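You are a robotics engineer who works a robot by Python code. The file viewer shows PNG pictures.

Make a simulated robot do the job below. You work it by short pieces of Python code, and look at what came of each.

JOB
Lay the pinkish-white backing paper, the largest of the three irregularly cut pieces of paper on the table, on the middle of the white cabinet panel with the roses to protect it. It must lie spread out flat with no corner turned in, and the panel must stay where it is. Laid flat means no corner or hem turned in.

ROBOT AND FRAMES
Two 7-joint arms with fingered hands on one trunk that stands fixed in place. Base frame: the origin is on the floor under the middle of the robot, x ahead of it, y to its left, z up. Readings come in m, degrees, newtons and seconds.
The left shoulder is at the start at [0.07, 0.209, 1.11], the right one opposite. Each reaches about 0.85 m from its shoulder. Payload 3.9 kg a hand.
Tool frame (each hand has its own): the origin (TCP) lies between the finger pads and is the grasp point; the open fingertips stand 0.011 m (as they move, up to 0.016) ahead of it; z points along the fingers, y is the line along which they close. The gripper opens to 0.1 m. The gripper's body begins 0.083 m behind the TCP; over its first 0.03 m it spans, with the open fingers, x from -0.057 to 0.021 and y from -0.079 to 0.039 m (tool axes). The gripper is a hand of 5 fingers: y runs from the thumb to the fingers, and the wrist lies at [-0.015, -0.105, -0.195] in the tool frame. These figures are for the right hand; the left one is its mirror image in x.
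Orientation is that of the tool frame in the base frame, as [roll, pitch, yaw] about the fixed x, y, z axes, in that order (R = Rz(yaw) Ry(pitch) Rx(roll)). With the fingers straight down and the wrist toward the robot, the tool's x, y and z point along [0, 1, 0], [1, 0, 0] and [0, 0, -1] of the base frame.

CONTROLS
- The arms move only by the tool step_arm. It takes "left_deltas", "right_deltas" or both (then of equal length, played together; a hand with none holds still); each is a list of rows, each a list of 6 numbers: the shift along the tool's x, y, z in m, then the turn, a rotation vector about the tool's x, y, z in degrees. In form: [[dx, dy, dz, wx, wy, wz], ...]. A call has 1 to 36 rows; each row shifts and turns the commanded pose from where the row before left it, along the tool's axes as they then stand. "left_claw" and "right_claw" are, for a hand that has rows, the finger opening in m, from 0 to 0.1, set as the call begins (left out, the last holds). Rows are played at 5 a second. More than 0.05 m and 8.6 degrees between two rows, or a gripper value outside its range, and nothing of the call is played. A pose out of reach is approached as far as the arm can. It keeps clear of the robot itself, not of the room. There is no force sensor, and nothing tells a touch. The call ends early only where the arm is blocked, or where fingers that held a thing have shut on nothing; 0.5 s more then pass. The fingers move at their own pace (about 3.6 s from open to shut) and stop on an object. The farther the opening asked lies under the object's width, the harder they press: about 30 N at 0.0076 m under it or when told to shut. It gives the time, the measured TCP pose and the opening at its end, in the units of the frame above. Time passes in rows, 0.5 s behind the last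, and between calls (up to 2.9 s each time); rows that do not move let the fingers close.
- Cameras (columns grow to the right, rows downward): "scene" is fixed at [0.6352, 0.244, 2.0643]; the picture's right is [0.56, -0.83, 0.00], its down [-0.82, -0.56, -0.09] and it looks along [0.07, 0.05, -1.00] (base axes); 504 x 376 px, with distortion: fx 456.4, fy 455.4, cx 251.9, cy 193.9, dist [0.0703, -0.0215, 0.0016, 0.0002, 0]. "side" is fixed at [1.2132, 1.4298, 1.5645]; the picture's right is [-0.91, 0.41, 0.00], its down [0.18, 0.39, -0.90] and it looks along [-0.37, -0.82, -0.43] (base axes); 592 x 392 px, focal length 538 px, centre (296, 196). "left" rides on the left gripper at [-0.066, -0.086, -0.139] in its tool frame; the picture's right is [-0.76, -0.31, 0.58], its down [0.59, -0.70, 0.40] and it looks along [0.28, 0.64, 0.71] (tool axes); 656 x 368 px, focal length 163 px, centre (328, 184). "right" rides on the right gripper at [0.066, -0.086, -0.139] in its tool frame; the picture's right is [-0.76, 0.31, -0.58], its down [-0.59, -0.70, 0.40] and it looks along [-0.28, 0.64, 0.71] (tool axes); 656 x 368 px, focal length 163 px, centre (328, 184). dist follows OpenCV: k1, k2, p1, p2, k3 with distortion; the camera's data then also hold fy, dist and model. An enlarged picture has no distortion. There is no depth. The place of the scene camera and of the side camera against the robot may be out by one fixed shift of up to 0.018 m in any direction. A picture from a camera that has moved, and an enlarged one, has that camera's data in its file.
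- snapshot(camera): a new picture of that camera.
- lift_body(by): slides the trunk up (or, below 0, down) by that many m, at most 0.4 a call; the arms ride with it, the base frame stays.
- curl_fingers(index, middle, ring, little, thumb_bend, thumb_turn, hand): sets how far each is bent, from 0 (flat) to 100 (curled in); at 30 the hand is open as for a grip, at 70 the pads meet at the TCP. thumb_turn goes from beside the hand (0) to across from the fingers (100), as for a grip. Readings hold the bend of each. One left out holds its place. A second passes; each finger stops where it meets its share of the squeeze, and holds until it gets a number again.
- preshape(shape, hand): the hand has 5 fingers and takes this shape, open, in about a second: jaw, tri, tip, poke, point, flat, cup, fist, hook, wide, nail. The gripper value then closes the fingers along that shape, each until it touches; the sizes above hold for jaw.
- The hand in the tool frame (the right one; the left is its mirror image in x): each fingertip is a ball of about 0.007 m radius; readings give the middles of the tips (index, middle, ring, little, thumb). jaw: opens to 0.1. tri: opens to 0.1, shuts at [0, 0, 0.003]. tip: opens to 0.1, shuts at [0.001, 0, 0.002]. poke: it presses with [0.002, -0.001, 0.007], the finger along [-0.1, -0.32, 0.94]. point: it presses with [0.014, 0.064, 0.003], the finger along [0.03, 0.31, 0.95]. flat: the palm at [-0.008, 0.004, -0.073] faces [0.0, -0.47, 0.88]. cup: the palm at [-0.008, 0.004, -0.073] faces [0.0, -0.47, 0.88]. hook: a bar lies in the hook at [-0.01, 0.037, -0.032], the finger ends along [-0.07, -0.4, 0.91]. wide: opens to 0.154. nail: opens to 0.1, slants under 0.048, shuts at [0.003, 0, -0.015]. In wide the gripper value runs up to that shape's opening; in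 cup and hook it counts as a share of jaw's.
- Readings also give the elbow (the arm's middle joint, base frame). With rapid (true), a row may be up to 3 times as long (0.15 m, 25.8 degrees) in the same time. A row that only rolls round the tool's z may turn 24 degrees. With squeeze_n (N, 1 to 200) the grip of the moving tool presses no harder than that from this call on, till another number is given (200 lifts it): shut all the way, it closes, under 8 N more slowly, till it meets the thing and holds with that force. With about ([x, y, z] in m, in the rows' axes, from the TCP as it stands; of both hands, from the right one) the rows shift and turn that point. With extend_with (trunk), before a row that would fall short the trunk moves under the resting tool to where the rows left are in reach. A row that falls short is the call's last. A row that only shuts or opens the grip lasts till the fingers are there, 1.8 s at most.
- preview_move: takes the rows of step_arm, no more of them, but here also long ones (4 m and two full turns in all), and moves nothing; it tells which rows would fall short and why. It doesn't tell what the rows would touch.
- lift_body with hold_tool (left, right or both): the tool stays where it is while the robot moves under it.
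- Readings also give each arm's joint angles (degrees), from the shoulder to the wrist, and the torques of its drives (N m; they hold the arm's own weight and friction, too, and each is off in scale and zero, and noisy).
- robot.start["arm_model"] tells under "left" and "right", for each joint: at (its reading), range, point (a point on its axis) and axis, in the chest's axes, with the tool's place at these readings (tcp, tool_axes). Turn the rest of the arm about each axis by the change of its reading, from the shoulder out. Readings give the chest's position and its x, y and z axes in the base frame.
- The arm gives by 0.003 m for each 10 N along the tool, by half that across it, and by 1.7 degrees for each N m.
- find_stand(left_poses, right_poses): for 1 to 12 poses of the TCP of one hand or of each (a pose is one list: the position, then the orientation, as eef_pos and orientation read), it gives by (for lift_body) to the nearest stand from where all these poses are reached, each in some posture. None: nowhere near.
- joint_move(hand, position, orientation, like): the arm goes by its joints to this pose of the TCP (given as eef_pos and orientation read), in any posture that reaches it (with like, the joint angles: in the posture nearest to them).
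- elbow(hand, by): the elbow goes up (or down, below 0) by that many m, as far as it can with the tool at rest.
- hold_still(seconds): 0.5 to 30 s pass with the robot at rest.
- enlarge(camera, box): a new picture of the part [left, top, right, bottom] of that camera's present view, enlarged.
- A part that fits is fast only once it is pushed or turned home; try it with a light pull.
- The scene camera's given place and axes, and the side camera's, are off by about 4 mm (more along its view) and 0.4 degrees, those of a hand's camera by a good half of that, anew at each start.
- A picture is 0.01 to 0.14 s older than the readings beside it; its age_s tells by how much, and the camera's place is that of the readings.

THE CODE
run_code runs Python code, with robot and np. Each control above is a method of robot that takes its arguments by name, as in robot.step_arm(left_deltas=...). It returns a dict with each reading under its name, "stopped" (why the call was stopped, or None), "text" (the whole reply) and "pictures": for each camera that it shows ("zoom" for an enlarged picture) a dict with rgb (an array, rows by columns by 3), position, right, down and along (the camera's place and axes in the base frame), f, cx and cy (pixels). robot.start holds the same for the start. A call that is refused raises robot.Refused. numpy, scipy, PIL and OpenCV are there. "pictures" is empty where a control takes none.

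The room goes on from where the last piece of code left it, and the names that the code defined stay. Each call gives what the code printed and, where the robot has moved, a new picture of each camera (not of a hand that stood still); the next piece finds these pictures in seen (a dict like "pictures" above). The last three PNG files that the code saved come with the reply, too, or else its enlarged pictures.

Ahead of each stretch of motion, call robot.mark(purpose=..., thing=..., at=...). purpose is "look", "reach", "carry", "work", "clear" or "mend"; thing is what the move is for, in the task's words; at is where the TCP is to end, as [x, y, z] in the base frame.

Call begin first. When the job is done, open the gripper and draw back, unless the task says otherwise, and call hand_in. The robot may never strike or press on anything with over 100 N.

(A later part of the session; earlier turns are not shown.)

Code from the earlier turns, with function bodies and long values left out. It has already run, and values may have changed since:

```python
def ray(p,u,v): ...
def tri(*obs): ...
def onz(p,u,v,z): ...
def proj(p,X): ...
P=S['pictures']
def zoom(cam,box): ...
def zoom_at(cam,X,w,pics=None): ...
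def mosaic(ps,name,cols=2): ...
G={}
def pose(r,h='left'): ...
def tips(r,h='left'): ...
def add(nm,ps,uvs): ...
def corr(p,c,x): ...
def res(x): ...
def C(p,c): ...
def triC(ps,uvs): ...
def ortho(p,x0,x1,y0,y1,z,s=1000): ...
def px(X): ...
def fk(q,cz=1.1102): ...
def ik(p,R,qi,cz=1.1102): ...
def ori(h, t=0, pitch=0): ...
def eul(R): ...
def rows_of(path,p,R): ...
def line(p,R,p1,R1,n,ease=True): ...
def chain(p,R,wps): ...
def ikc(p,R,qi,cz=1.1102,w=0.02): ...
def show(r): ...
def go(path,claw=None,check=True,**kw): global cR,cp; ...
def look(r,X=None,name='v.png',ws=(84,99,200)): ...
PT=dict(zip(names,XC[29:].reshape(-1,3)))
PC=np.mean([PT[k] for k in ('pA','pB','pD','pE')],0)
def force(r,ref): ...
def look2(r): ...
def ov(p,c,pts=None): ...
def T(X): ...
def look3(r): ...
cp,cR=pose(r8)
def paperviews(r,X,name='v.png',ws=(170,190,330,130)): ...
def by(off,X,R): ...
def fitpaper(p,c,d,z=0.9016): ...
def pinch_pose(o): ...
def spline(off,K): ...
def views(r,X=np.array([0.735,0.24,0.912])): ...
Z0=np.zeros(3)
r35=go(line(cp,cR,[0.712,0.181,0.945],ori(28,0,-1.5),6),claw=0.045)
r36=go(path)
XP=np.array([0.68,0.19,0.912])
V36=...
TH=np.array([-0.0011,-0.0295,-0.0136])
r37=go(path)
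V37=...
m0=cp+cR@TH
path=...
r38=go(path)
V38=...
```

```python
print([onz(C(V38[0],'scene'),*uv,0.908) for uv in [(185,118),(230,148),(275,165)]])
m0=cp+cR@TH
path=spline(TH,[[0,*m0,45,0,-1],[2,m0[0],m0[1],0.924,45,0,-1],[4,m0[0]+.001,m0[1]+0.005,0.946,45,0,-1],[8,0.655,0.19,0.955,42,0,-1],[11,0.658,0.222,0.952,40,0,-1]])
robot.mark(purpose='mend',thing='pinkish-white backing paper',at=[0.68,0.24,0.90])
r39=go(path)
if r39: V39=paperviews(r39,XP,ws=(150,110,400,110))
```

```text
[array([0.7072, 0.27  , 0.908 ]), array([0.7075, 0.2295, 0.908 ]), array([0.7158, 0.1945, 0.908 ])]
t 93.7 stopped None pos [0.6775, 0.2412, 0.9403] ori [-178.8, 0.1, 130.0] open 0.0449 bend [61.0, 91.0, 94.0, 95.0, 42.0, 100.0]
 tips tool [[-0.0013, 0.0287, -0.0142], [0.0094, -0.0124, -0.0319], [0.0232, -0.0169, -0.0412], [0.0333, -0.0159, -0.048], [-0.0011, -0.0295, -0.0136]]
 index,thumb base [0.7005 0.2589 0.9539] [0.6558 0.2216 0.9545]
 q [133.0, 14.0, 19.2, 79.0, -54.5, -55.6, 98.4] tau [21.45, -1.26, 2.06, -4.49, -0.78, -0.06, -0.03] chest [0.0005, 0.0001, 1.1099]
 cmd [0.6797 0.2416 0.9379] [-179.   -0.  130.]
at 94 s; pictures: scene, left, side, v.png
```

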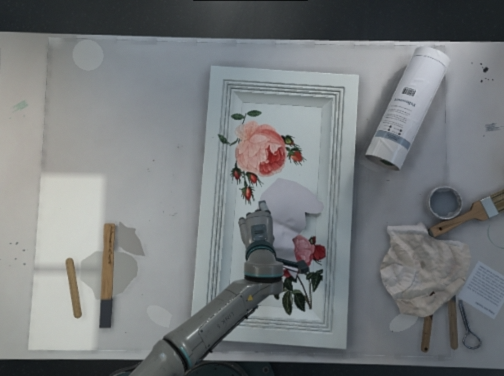

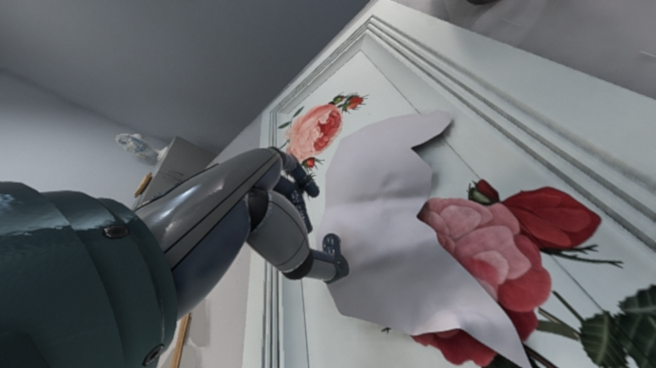

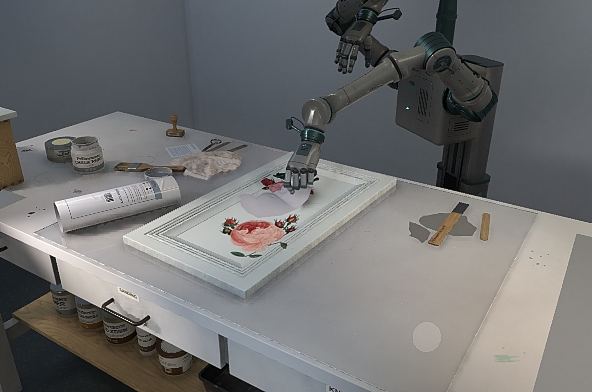

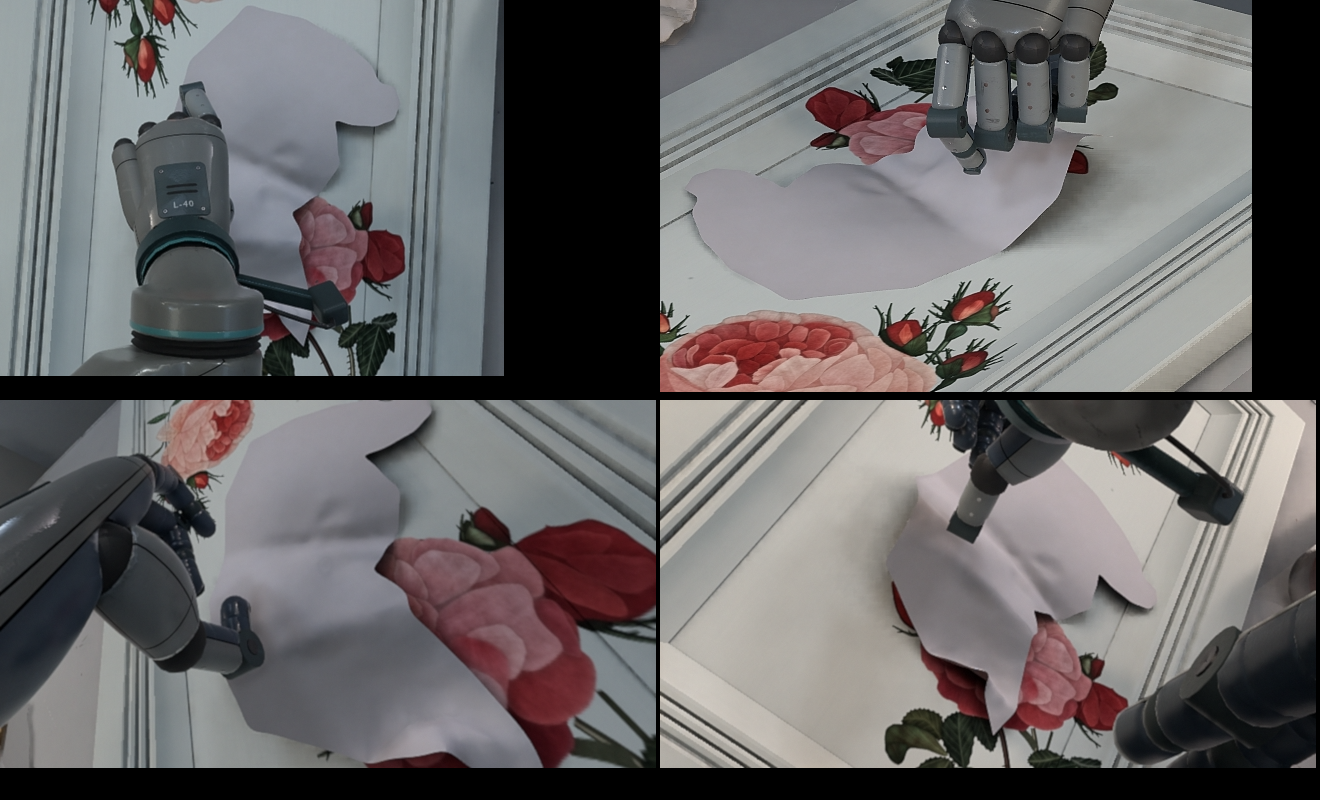

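```python
for nm,uv in [('hump',[None,None,(440,351),(329,279)]),('k4',[None,(432,135),(250,329),(228,166)]),('k3',[(293,213),None,(375,168),(375,211)]),('tip',[(305,346),None,None,(338,335)])]:
    print(nm,triC(V39,uv))
m0=cp+cR@TH;zs=0.9112
path=spline(TH,[[0,*m0,40,0,-1],[4,0.672,0.241,0.940,20,0,-1],[8,0.671,0.241,0.916,18,0,-1],[10,0.671,0.241,zs,18,0,-1],[12,0.671,0.241,zs,18,0,-1],[15,0.669,0.240,0.940,19,0,-1],[18,0.645,0.220,0.950,24,0,-1],[21,0.623,0.203,0.942,28,0,-1],[26,0.621,0.202,0.916,28,0,-1],[28,0.621,0.202,zs,28,0,-1],[30,0.621,0.202,zs,28,0,-1]])
robot.mark(purpose='mend',thing='pinkish-white backing paper',at=path[-1][0].tolist())
r40=go(path)
if r40:
    V40=paperviews(r40,XP,name='u.png',ws=(150,110,400,110))
    m0=cp+cR@TH
    r41=go(spline(TH,[[0,*m0,28,0,-1],[2,m0[0],m0[1],0.926,28,0,-1],[5,m0[0]+.004,m0[1]+0.002,0.958,28,0,-1]]))
    V41=paperviews(r41,XP,ws=(150,110,400,110))
```

```text
hump (array([0.6249, 0.1335, 0.921 ]), [0.001771711454928428, 0.0017717114549284819])
k4 (array([0.6034, 0.2103, 0.9271]), [0.006556075735285024, 0.003948531093577771, 0.0035896991449093536])
k3 (array([0.6938, 0.1639, 0.9145]), [0.0004823359689435288, 0.0007974871160449734, 0.00041998295003255686])
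tip (array([0.6172, 0.1018, 0.9115]), [0.00036152225068509765, 0.00036152225068511495])
t 99.8 stopped None pos [0.6454, 0.2159, 0.9009] ori [-179.1, 0.2, 117.7] open 0.0449 bend [61.0, 91.0, 94.0, 95.0, 42.0, 100.0]
 tips tool [[-0.0013, 0.0287, -0.0142], [0.0094, -0.0124, -0.0319], [0.0232, -0.0169, -0.0412], [0.0333, -0.0159, -0.048], [-0.0011, -0.0295, -0.0136]]
 index,thumb base [0.6716 0.2282 0.9147] [0.62   0.2014 0.915 ]
 q [135.6, 15.6, 17.9, 92.0, -68.9, -42.9, 98.8] tau [18.35, -0.66, 1.69, -3.26, -0.35, -0.36, -0.12] chest [0.0001, -0.0003, 1.1098]
 cmd [0.6463 0.2167 0.8971] [-179.    0.  118.]
t 101.2 stopped None pos [0.6471, 0.2187, 0.9457] ori [-179.0, 0.1, 117.7] open 0.0449 bend [61.0, 91.0, 94.0, 95.0, 42.0, 100.0]
 tips tool [[-0.0013, 0.0287, -0.0142], [0.0094, -0.0124, -0.0319], [0.0232, -0.0169, -0.0412], [0.0333, -0.0159, -0.048], [-0.0011, -0.0295, -0.0136]]
 index,thumb base [0.6733 0.231  0.9594] [0.6217 0.2041 0.9598]
 q [139.6, 18.4, 20.7, 91.0, -62.9, -48.9, 93.3] tau [19.81, -1.5, 2.83, -4.21, -0.53, -0.12, -0.08] chest [0.0004, -0.0, 1.1099]
 cmd [0.6503 0.2187 0.9439] [-179.    0.  118.]
at 101 s; pictures: scene, left, side, u.png, v.png
```

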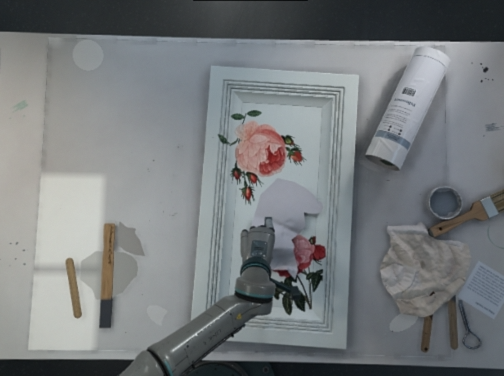

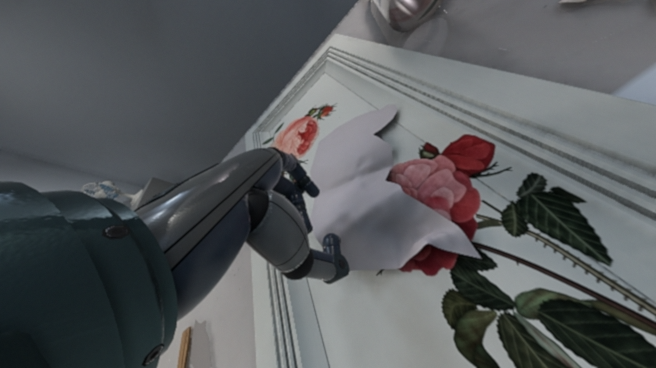

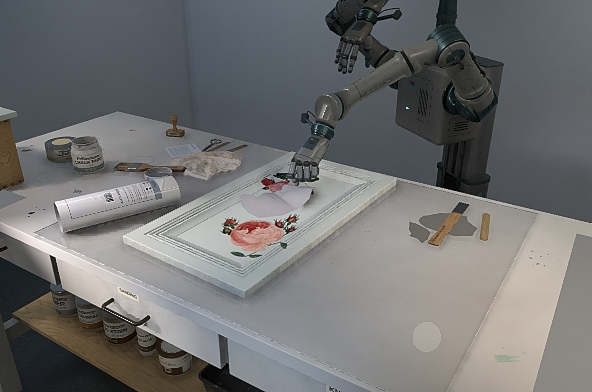

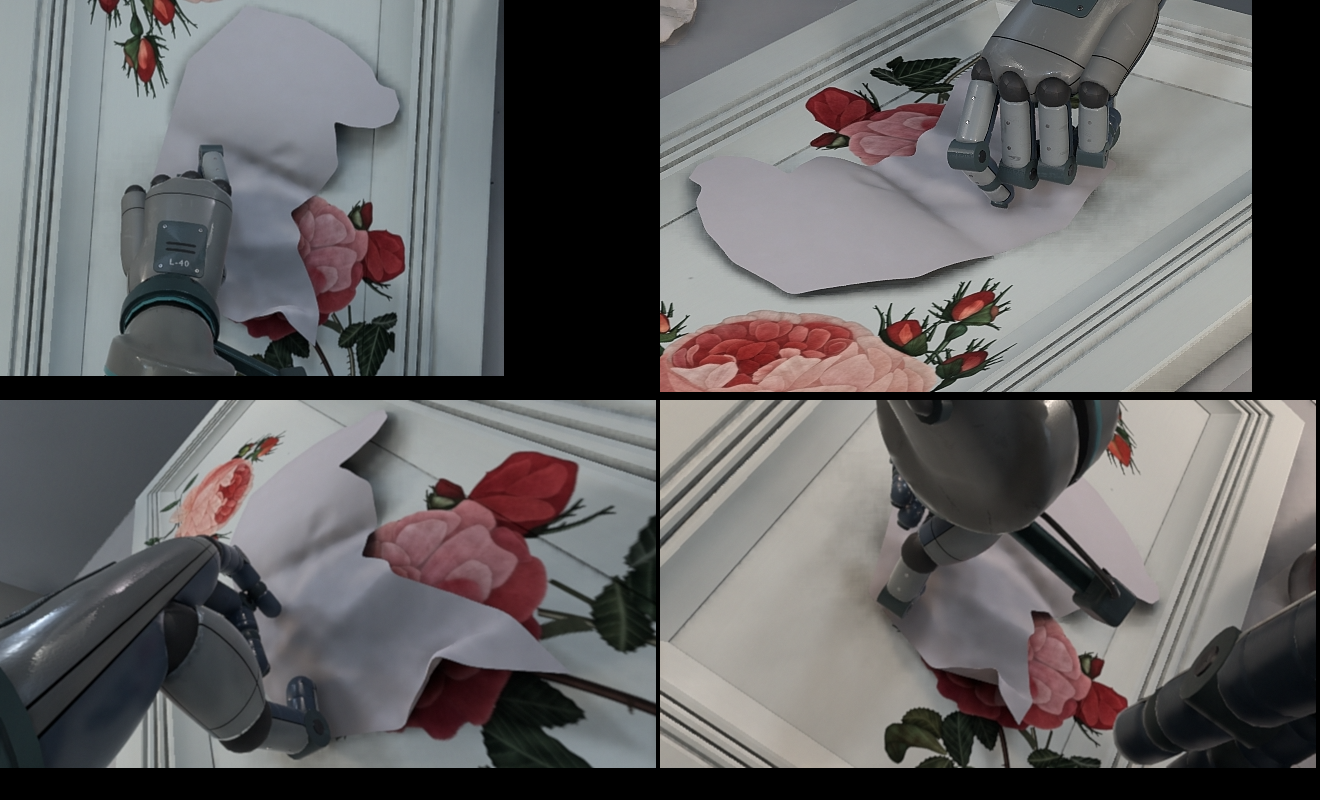

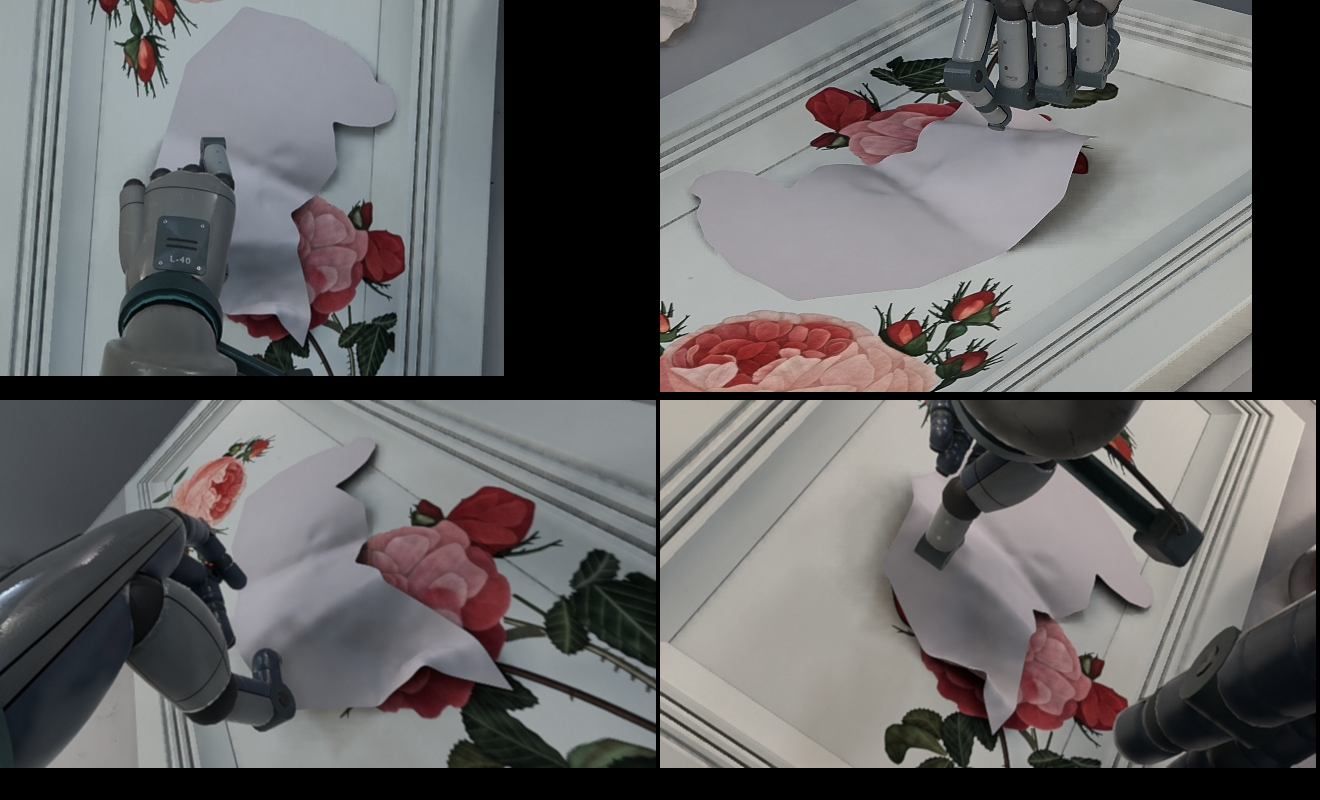

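```python
pics=dict(P);pics['left']=robot.snapshot(camera='left')['pictures']['left']
X=np.array([0.645,0.18,0.915])
W41=[zoom_at('scene',X,100),zoom_at('side',X+[0,0.03,0],60),zoom_at('left',X+[0,-0.02,0],200,pics),zoom_at('right',X,80)]
mosaic(W41,'v.png')
```

```text
at 101 s; pictures: v.png
```

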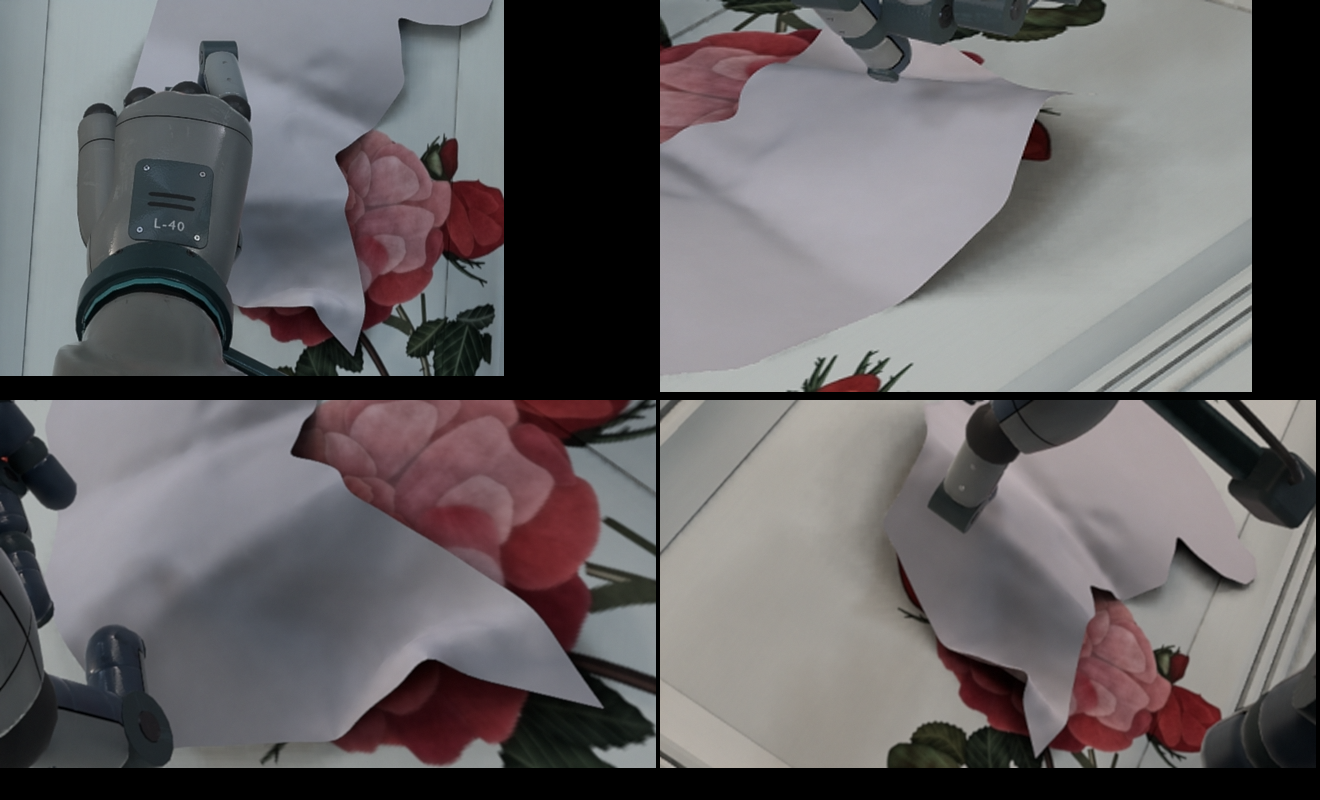

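```python
for nm,uv in [('hump',[(313,307),None,(431,259),(367,273)]),('tip',[(353,355),None,(603,309),(376,361)]),('k4',[None,(414,94),None,(226,130)]),('i3',[None,(343,208),None,(262,-2)]),('k3',[(335,155),(78,117),(291,52),(431,187)]),('i18',[(348,190),(84,84),(339,69),(433,215)]),('i1',[None,None,(337,339),(278,240)]),('notch',[(400,18),None,None,(518,137)])]:
    print(nm,triC(W41,uv))
print('nose',triC(V41,[(390,84),(30,190),None,None]))
O4,c4=fitpaper(V41[0],'scene',{10:(390,84),5:(245,7),14:(332,121),17:(291,214)},0.91)
print(O4[[0,1,2,3,17,18],:2])
```

```text
hump (array([0.6242, 0.1342, 0.9235]), [0.0003784914494908382, 0.0004276808475305707, 0.0007640286389197996])
tip (array([0.6156, 0.1026, 0.9087]), [0.0004981347887951699, 0.00035369184115128117, 0.0004912050457176375])
k4 (array([0.6018, 0.2102, 0.9237]), [0.0033298776306892935, 0.00332987763068929])
i3 (array([0.6541, 0.2671, 0.9246]), [0.0005537821510116258, 0.0005537821510117737])
k3 (array([0.6919, 0.1654, 0.9159]), [0.0002900556377432712, 0.0010955974984954617, 0.0009677110343556516, 0.0006419996423144439])
i18 (array([0.6819, 0.1507, 0.9179]), [0.0004987395052922604, 0.000706371589893089, 0.0005898168780796514, 0.0009179091146130391])
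i1 (array([0.6042, 0.1637, 0.9086]), [0.0018946741221785325, 0.0018946741221784061])
notch (array([0.7669, 0.1765, 0.9126]), [0.00045442749819788944, 0.00045442749819798247])
nose (array([0.8139, 0.1572, 0.9129]), [0.00039722198199560274, 0.0003972219819957201])
rot 6.869279607003485 centre [0.7081 0.2062] resid [0.002  0.0023 0.0015 0.0019]
[[0.6263 0.0847]
 [0.6011 0.1485]
 [0.5915 0.207 ]
 [0.6485 0.2621]
 [0.6902 0.1645]
 [0.6817 0.1494]]
at 101 s; pictures: none, as the robot has not moved
```

```python
ax=(PT['pB']-PT['pA']+PT['pE']-PT['pD']);ax[2]=0;ax/=np.linalg.norm(ax);lt=np.array([-ax[1],ax[0],0])
def PW(s,l,z): 
    X=PC+s*ax+l*lt;X[2]=z;return X
def SL(X): 
    d=np.r_[X[:2],0]-PC;return np.array([d@ax,d@lt])
print(np.degrees(np.arctan2(ax[1],ax[0])))
X=PW(-0.265,0.11,0.91)
B=[zoom_at('scene',X,60),zoom_at('side',X,60),zoom_at('right',X,70),zoom_at('right',PW(-0.265,0,0.91),110)]
mosaic(B,'v.png')
wps=[([0.65,0.182,0.94],ori(-51,0,-1),12),([0.65,0.182,0.898],ori(-51,0,-1),3),(PW(-0.255,0.01,0.898),ori(-60,0,-1),8),(PW(-0.06,0,0.898),ori(-40,0,-1),10)]
print(robot.preview_move(left_deltas=rows_of(chain(cp,cR,wps),cp,cR))['text'])
print([SL(x) for x in O4[[0,1,2,3,10,11,18]]])
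```

```text
30.369163135614283
every row is in reach
left fingertips at the last pose, as now bent (base frame): [[0.715, 0.198, 0.913], [0.69, 0.232, 0.932], [0.695, 0.245, 0.941], [0.703, 0.252, 0.948], [0.67, 0.236, 0.913]]
[array([-0.1867, -0.0798]), array([-0.1762, -0.012 ]), array([-0.1549,  0.0434]), array([-0.0778,  0.0621]), array([ 0.0119, -0.1147]), array([-0.0006, -0.1192]), array([-0.1061, -0.0519])]
at 101 s; pictures: scene, side, v.png
```

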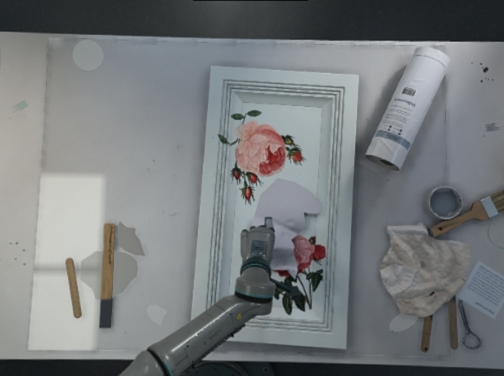

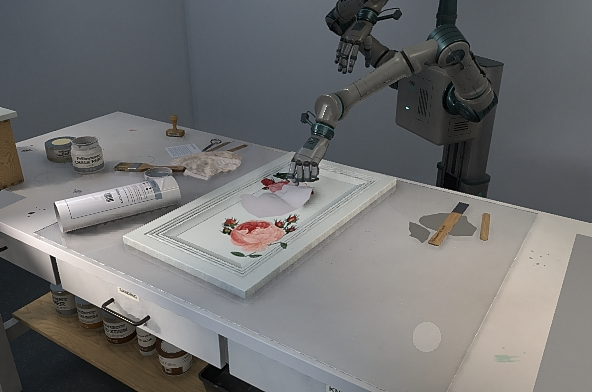

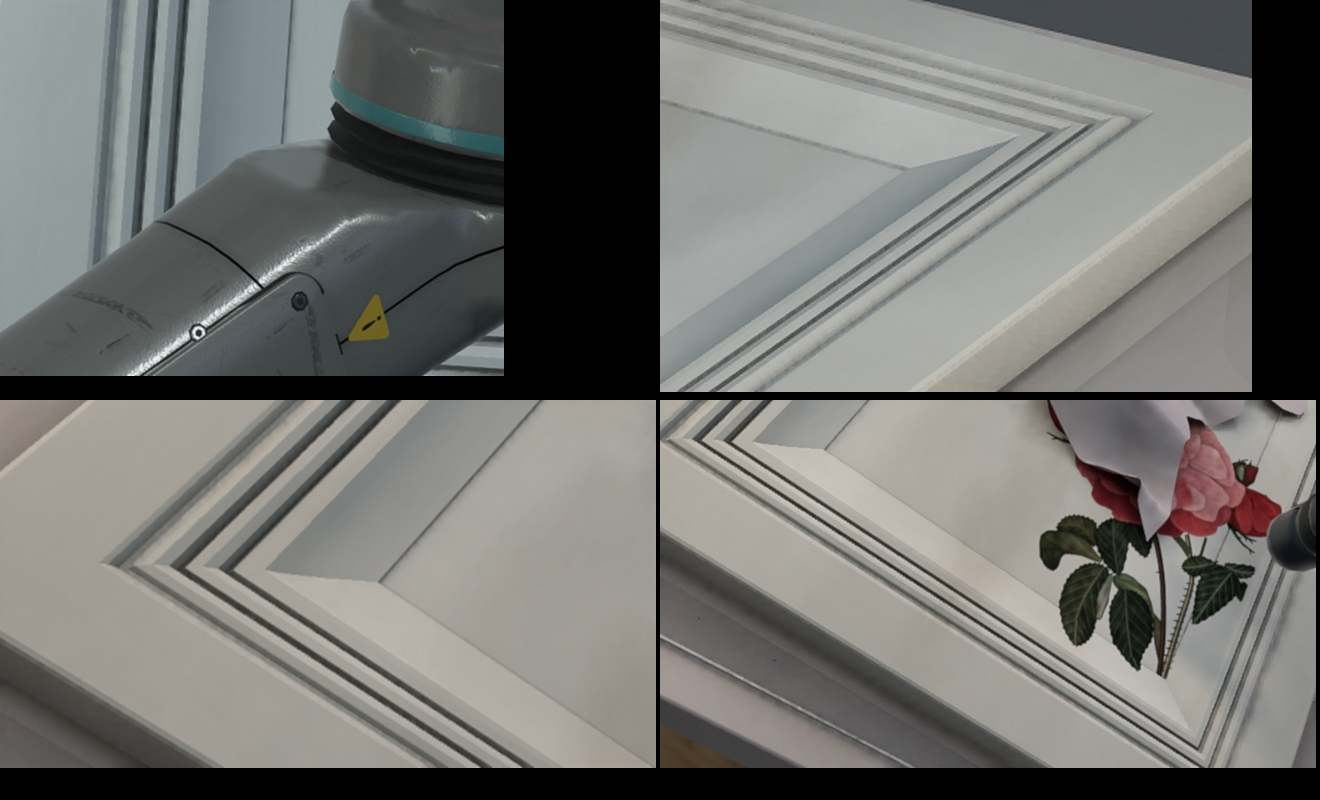

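```python
for nm,a,b in [('foot',(246,169),(380,183)),('top',(358,136),(270,170)),('g1',(395,130),(225,167)),('rim',(494,112),(100,162))]:
    X,e=tri((C(B[1],'side'),*a),(C(B[2],'right'),*b));print(nm,SL(X),X[2],e)
for nm,a,b in [('foot',(417,46),(380,183)),('top',(367,94),(270,170)),('rim',(308,142),(100,162))]:
    X,e=tri((C(G['A'][0],'scene'),*a),(C(B[2],'right'),*b));print(nm,SL(X),X[2],e)
print([SL(onz(C(W41[0],'scene'),*uv,0.92)) for uv in [(345,198),(250,203)]])
print([SL(onz(C(W41[1],'side'),*uv,z)) for uv,z in [((120,66),.919),((250,80),.923),((385,95),.927)]])
```

```text
foot [-0.2562  0.1032] 0.9073726332658889 [0.00033592387127857925, 0.00033592387127859806]
top [-0.2794  0.1269] 0.9159941763694359 [0.0002395224601897423, 0.00023952246018977172]
g1 [-0.2873  0.1353] 0.9172244702359333 [8.965239458048516e-05, 8.96523945807891e-05]
rim [-0.3091  0.1569] 0.9208140634527496 [0.00035453659865534423, 0.00035453659865544463]
foot [-0.2564  0.1033] 0.9075033851707459 [0.00012701747264189336, 0.00012701747264196975]
top [-0.2813  0.1268] 0.9191023255997007 [0.0006658036335654372, 0.0006658036335654255]
rim [-0.3084  0.1572] 0.9193149824713184 [0.0004259301669866672, 0.00042593016698677525]
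[array([-0.1097, -0.0492]), array([-0.1152, -0.0027])]
[array([-0.1196, -0.0493]), array([-0.1268, -0.0079]), array([-0.134 ,  0.0342])]
at 101 s; pictures: none, as the robot has not moved
```

```python
CT=np.array([-0.0012,0,-0.0139]);m0=cp+cR@CT;zs=0.911
a=PW(-0.119,-0.003,0)+[0.002,0,0];b=PW(-0.205,0.018,0)+[0.002,0,0]
path=spline(CT,[[0,*m0,28,0,-1],[2,*m0[:2],0.958,20,0,-1],[11,*a[:2],0.946,-45,0,-1],[13,*a[:2],0.938,-50,0,-1],[17,*a[:2],0.915,-50,0,-1],[19,*a[:2],zs,-50,0,-1],[20,*a[:2],zs,-50,0,-1],[33,*b[:2],zs,-59,0,-1],[34,*b[:2],zs,-59,0,-1]])
print(np.max([np.linalg.norm(r[3:]) for r in rows_of(path,cp,cR)]))
robot.mark(purpose='mend',thing='pinkish-white backing paper',at=PW(-0.254,0.018,0.897).tolist())
r42=go(path)
if r42: V42=paperviews(r42,PW(-0.19,0.01,0.91),ws=(150,110,400,170))
```

```text
8.759050945481075
Traceback (most recent call last):
  File "code63", line 7, in <module>
    r42=go(path)
  File "code15", line 11, in go
    r=robot.step_arm(left_deltas=rows,**kw)
Refused: row 6 steps farther than a row can; nothing moved
at 101 s; pictures: scene, side
```

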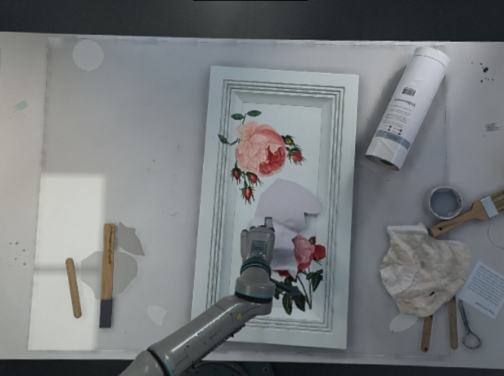

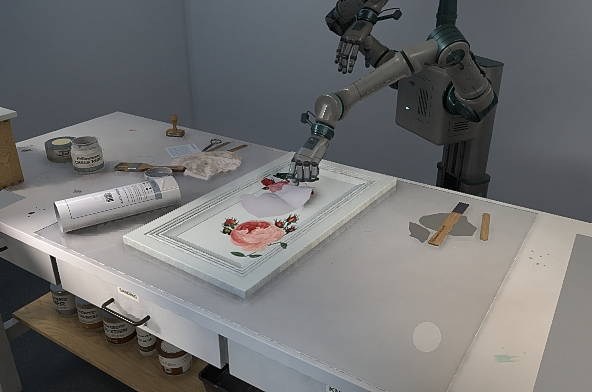

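```python
path=spline(CT,[[0,*m0,28,0,-1],[2,*m0[:2],0.958,20,0,-1],[13,*a[:2],0.946,-45,0,-1],[15,*a[:2],0.938,-50,0,-1],[19,*a[:2],0.915,-50,0,-1],[21,*a[:2],zs,-50,0,-1],[22,*a[:2],zs,-50,0,-1],[35,*b[:2],zs,-59,0,-1],[36,*b[:2],zs,-59,0,-1]])
r42=go(path)
if r42: V42=paperviews(r42,PW(-0.19,0.01,0.91),ws=(150,110,400,170));print([SL(t) for t in tips(r42)[[0,4]]])
```

```text
t 108.7 stopped None pos [0.5623, 0.1609, 0.9016] ori [-179.5, 0.0, 30.9] open 0.0443 bend [61.0, 91.0, 94.0, 95.0, 42.0, 100.0]
 tips tool [[-0.0013, 0.0287, -0.0142], [0.0094, -0.0124, -0.0319], [0.0232, -0.0169, -0.0412], [0.0333, -0.0159, -0.048], [-0.0011, -0.0295, -0.0136]]
 index,thumb base [0.576  0.1355 0.9155] [0.5463 0.1855 0.9155]
 q [114.8, 55.7, 56.8, 98.3, -45.8, -50.5, -18.6] tau [14.56, -3.02, 5.49, -0.09, 0.15, -0.03, -0.12] chest [0.0001, -0.0002, 1.11]
 cmd [0.564  0.1606 0.8971] [-179.    0.   31.]
[array([-0.2044, -0.0105]), array([-0.2048,  0.0477])]
at 109 s; pictures: scene, left, side, v.png
```

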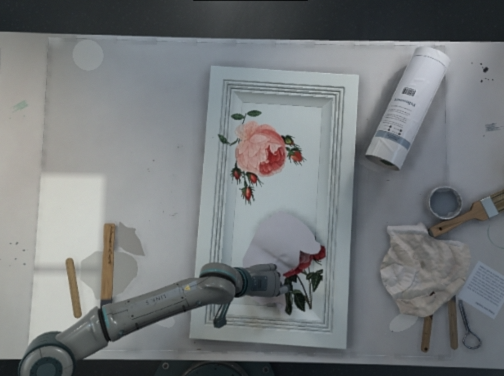

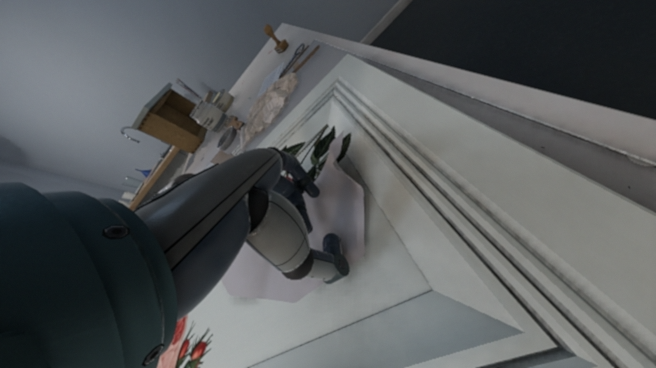

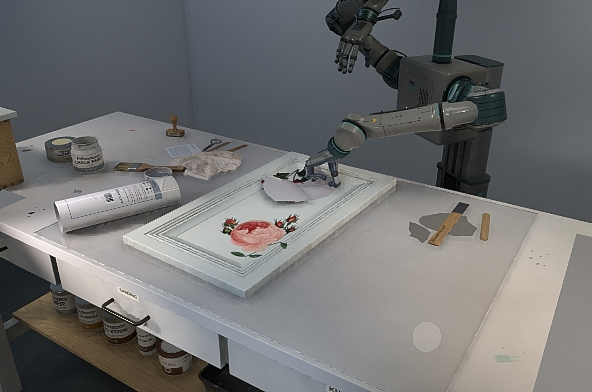

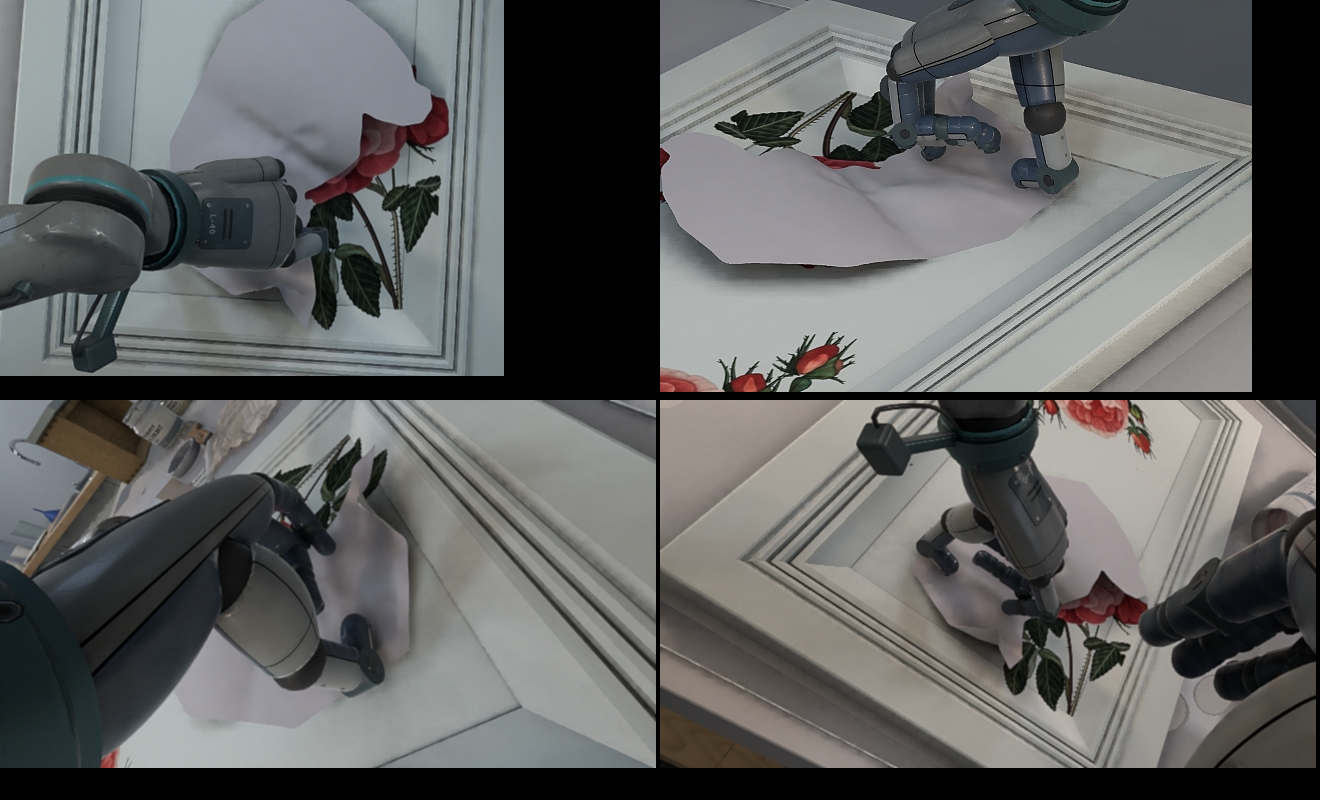

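```python
r43=go(line(cp,cR,cp-0.02*ax,cR,5))
if r43: V43=paperviews(r43,PW(-0.22,0.01,0.91),ws=(120,90,300,130));print([SL(t) for t in tips(r43)[[0,4]]])
```

```text
t 110.2 stopped None pos [0.545, 0.1511, 0.8996] ori [-179.3, -0.2, 30.9] open 0.0452 bend [60.0, 91.0, 94.0, 95.0, 42.0, 100.0]
 tips tool [[-0.0009, 0.0298, -0.0136], [0.0094, -0.0124, -0.0319], [0.0232, -0.0169, -0.0412], [0.0333, -0.0159, -0.048], [-0.0011, -0.0295, -0.0136]]
 index,thumb base [0.5596 0.1249 0.9128] [0.529  0.1757 0.9136]
 q [117.1, 56.8, 55.0, 103.1, -48.9, -48.9, -15.1] tau [14.73, -3.52, 5.47, -0.17, 0.25, 0.06, -0.07] chest [0.0001, -0.0002, 1.11]
 cmd [0.5467 0.1505 0.8971] [-179.    0.   31.]
[array([-0.2239, -0.0113]), array([-0.2247,  0.048 ])]
at 110 s; pictures: scene, left, side, v.png
```

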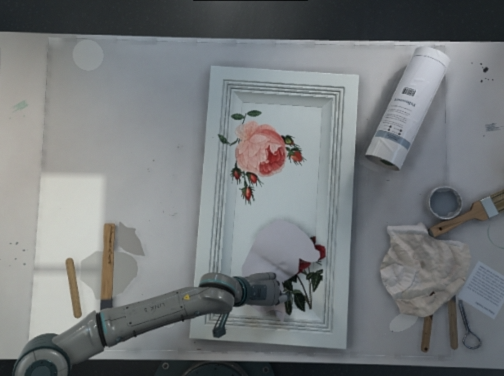

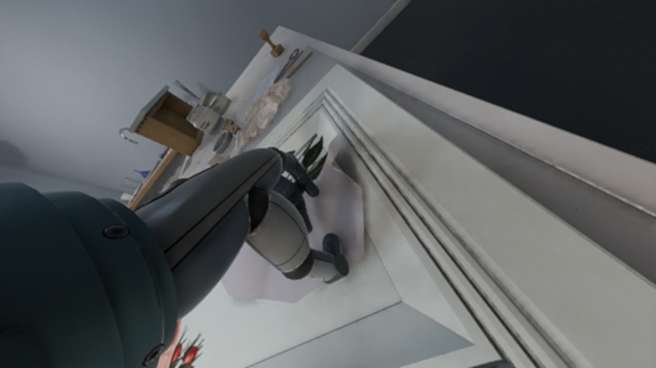

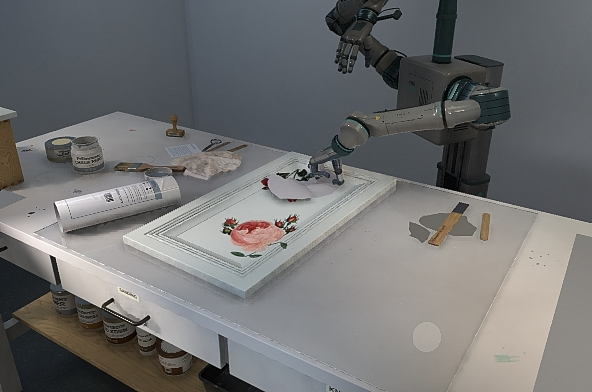

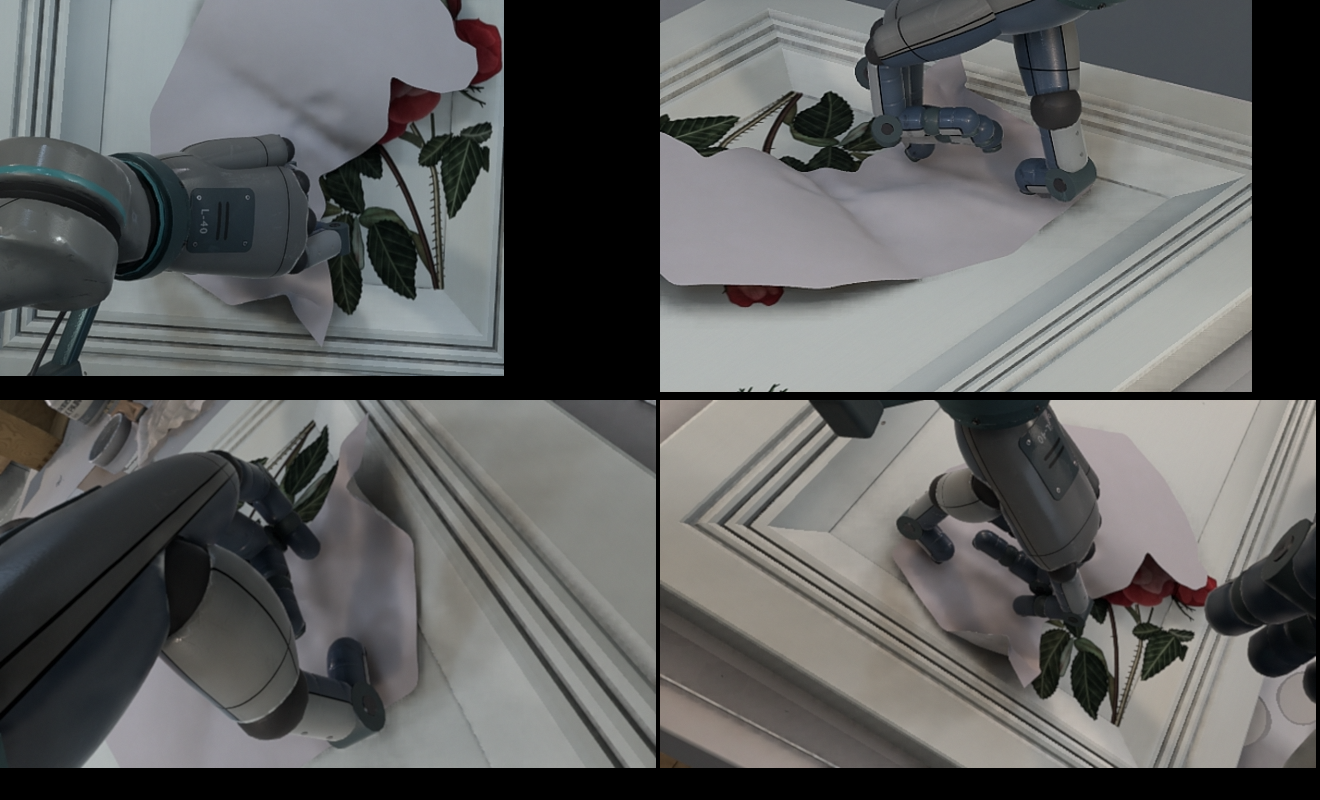

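```python
r44=go(line(cp,cR,cp-0.029*ax,cR,7))
if r44: V44=paperviews(r44,PW(-0.24,0.01,0.91),ws=(120,90,300,130));print([SL(t) for t in tips(r44)[[0,4]]])
```

```text
t 112.0 stopped None pos [0.521, 0.1363, 0.9016] ori [-179.4, 0.0, 31.0] open 0.0455 bend [60.0, 91.0, 94.0, 95.0, 42.0, 100.0]
 tips tool [[-0.0009, 0.0298, -0.0136], [0.0094, -0.0124, -0.0319], [0.0232, -0.0169, -0.0412], [0.0333, -0.0159, -0.048], [-0.0011, -0.0295, -0.0136]]
 index,thumb base [0.5356 0.1102 0.9149] [0.5049 0.1609 0.9155]
 q [120.2, 57.9, 52.6, 109.2, -53.3, -46.4, -9.9] tau [11.84, -6.0, 4.7, 1.32, 0.74, 0.01, -0.04] chest [0.0003, 0.0003, 1.1101]
 cmd [0.5217 0.1358 0.8971] [-179.    0.   31.]
[array([-0.252 , -0.0119]), array([-0.2529,  0.0474])]
at 112 s; pictures: scene, left, side, v.png
```

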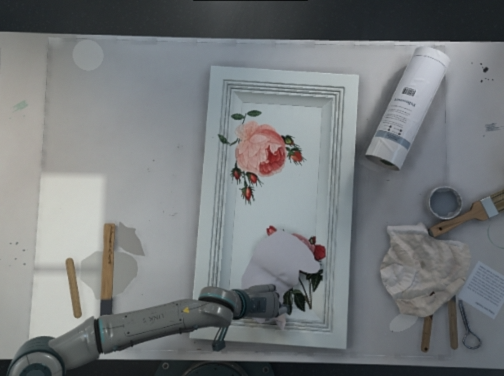

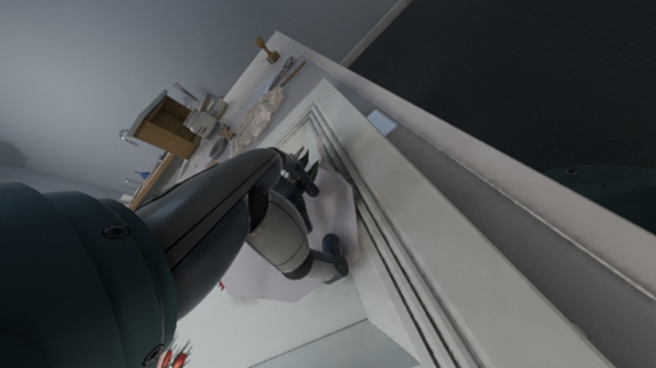

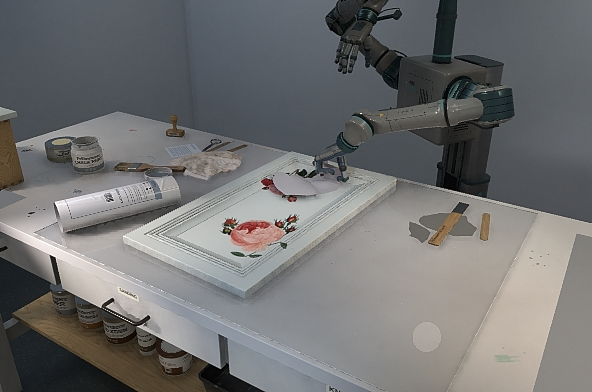

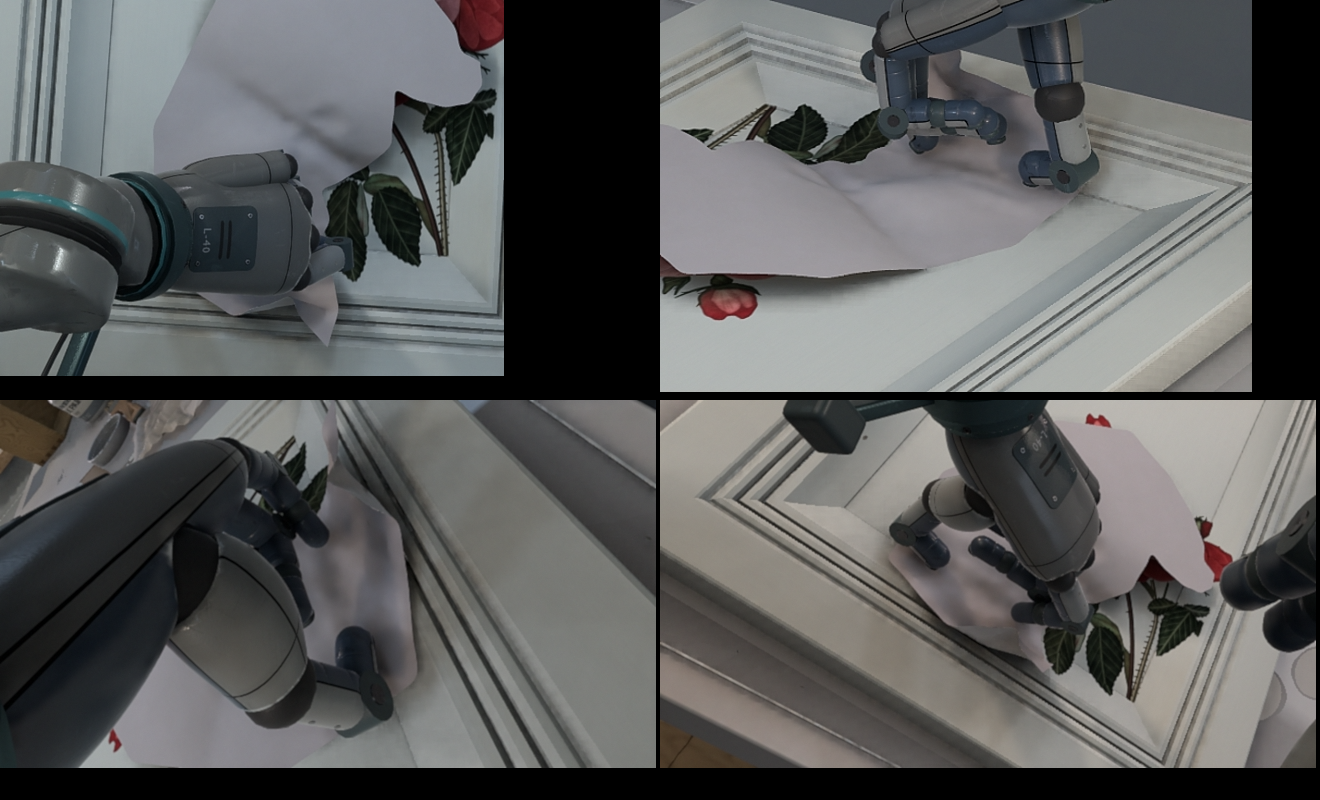

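```python
pics=dict(P);pics['left']=robot.snapshot(camera='left')['pictures']['left']
X=PW(-0.262,0.018,0.912)
W44=[zoom('left',[250,130,450,290]),zoom_at('side',X,45),zoom_at('left',X,110,pics),zoom_at('right',X,60)]
pts=[PW(s,l,z) for s,z in [(-0.2563,0.9075),(-0.28,0.9165)] for l in (-0.04,-0.02,0,0.02,0.04,0.06,0.08)]
mosaic([ov(p,c,pts) for p,c in zip(W44,['left','side','left','right'])],'v.png')
```

```text
at 112 s; pictures: v.png
```

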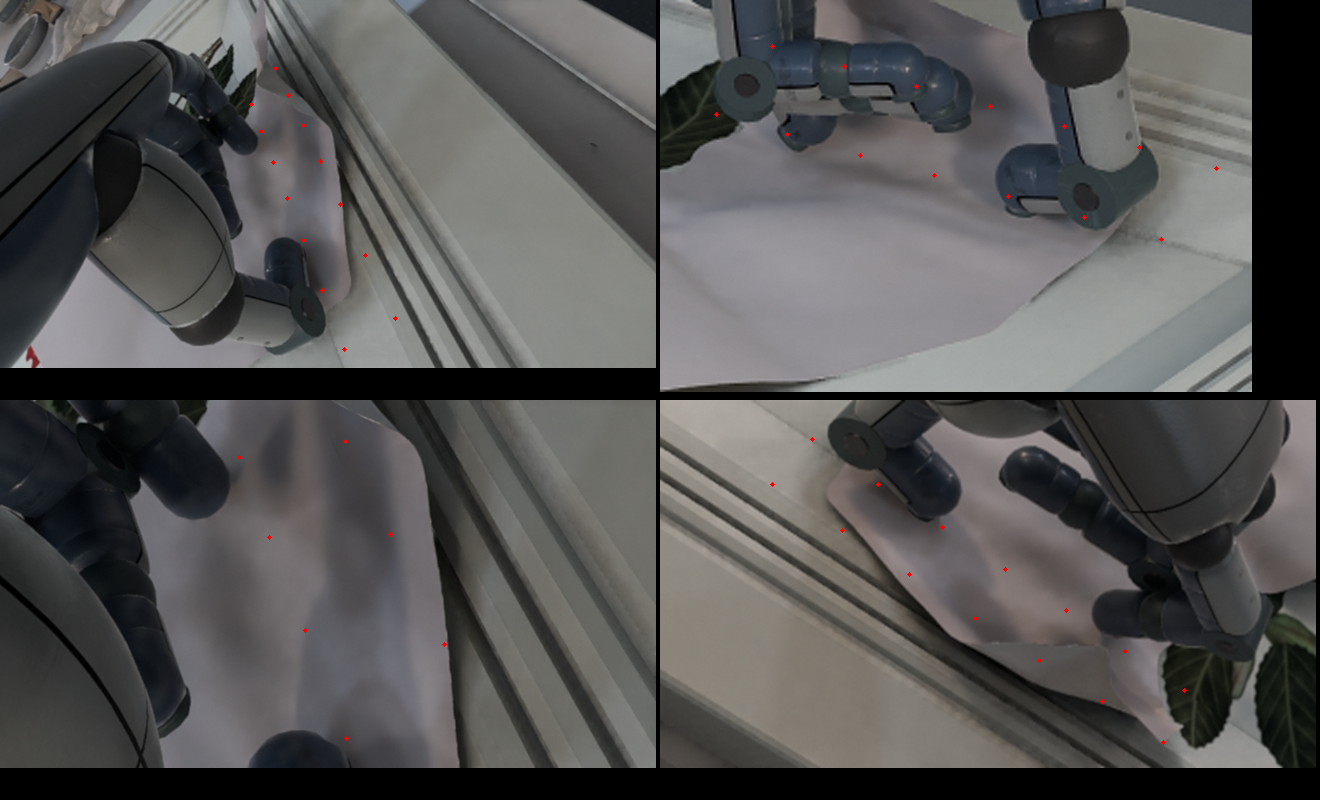

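```python
for nm,o in [('hump',[(C(V44[0],'scene'),292,291),(C(W44[3],'right'),450,248)]),('tip',[(C(V44[0],'scene'),327,346),(C(W44[0],'left'),262,5)]),('i1',[(C(V44[0],'scene'),233,316),(C(W44[2],'left'),417,45)])]:
    X,e=tri(*o);print(nm,SL(X),X[2],e)
m0=cp+cR@CT;b=PW(-0.274,0.003,0)
path=spline(CT,[[0,*m0,-59,0,-1],[2,*m0[:2],0.925,-59,0,-1],[5,*m0[:2],0.955,-66,0,-1],[13,*b[:2],0.968,-112,0,8]])
robot.mark(purpose='mend',thing='pinkish-white backing paper',at=PW(-0.274,0.003,0.905).tolist())
r45=go(path)
if r45: V45=paperviews(r45,PW(-0.21,0.01,0.91),ws=(140,100,330,150));print([SL(t) for t in tips(r45)[[0,4]]])
```

```text
hump [-0.2777 -0.0115] 0.9369541511528182 [7.741370822766751e-05, 7.741370822777039e-05]
tip [-0.3011 -0.0312] 0.955159883427809 [0.002484972260571179, 0.002484972260571284]
i1 [-0.2944  0.0213] 0.9328837807908881 [0.00026849000802092027, 0.00026849000802085934]
t 115.2 stopped None pos [0.5088, 0.1103, 0.9547] ori [171.9, -0.1, -21.9] open 0.0455 bend [60.0, 91.0, 94.0, 95.0, 42.0, 100.0]
 tips tool [[-0.0009, 0.0298, -0.0136], [0.0094, -0.0124, -0.0319], [0.0232, -0.0169, -0.0412], [0.0333, -0.0159, -0.048], [-0.0011, -0.0295, -0.0136]]
 index,thumb base [0.4976 0.0851 0.9724] [0.5194 0.1396 0.964 ]
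 q [106.4, 46.8, 70.9, 85.2, -6.4, -90.5, -57.6] tau [19.7, -2.04, 6.69, -0.7, 0.81, 0.39, -0.04] chest [0.0006, -0.0002, 1.1104]
 cmd [0.5095 0.1097 0.9542] [172.   0. -22.]
[array([-0.2975, -0.0144]), array([-0.2512,  0.0217])]
at 115 s; pictures: scene, left, side, v.png
```

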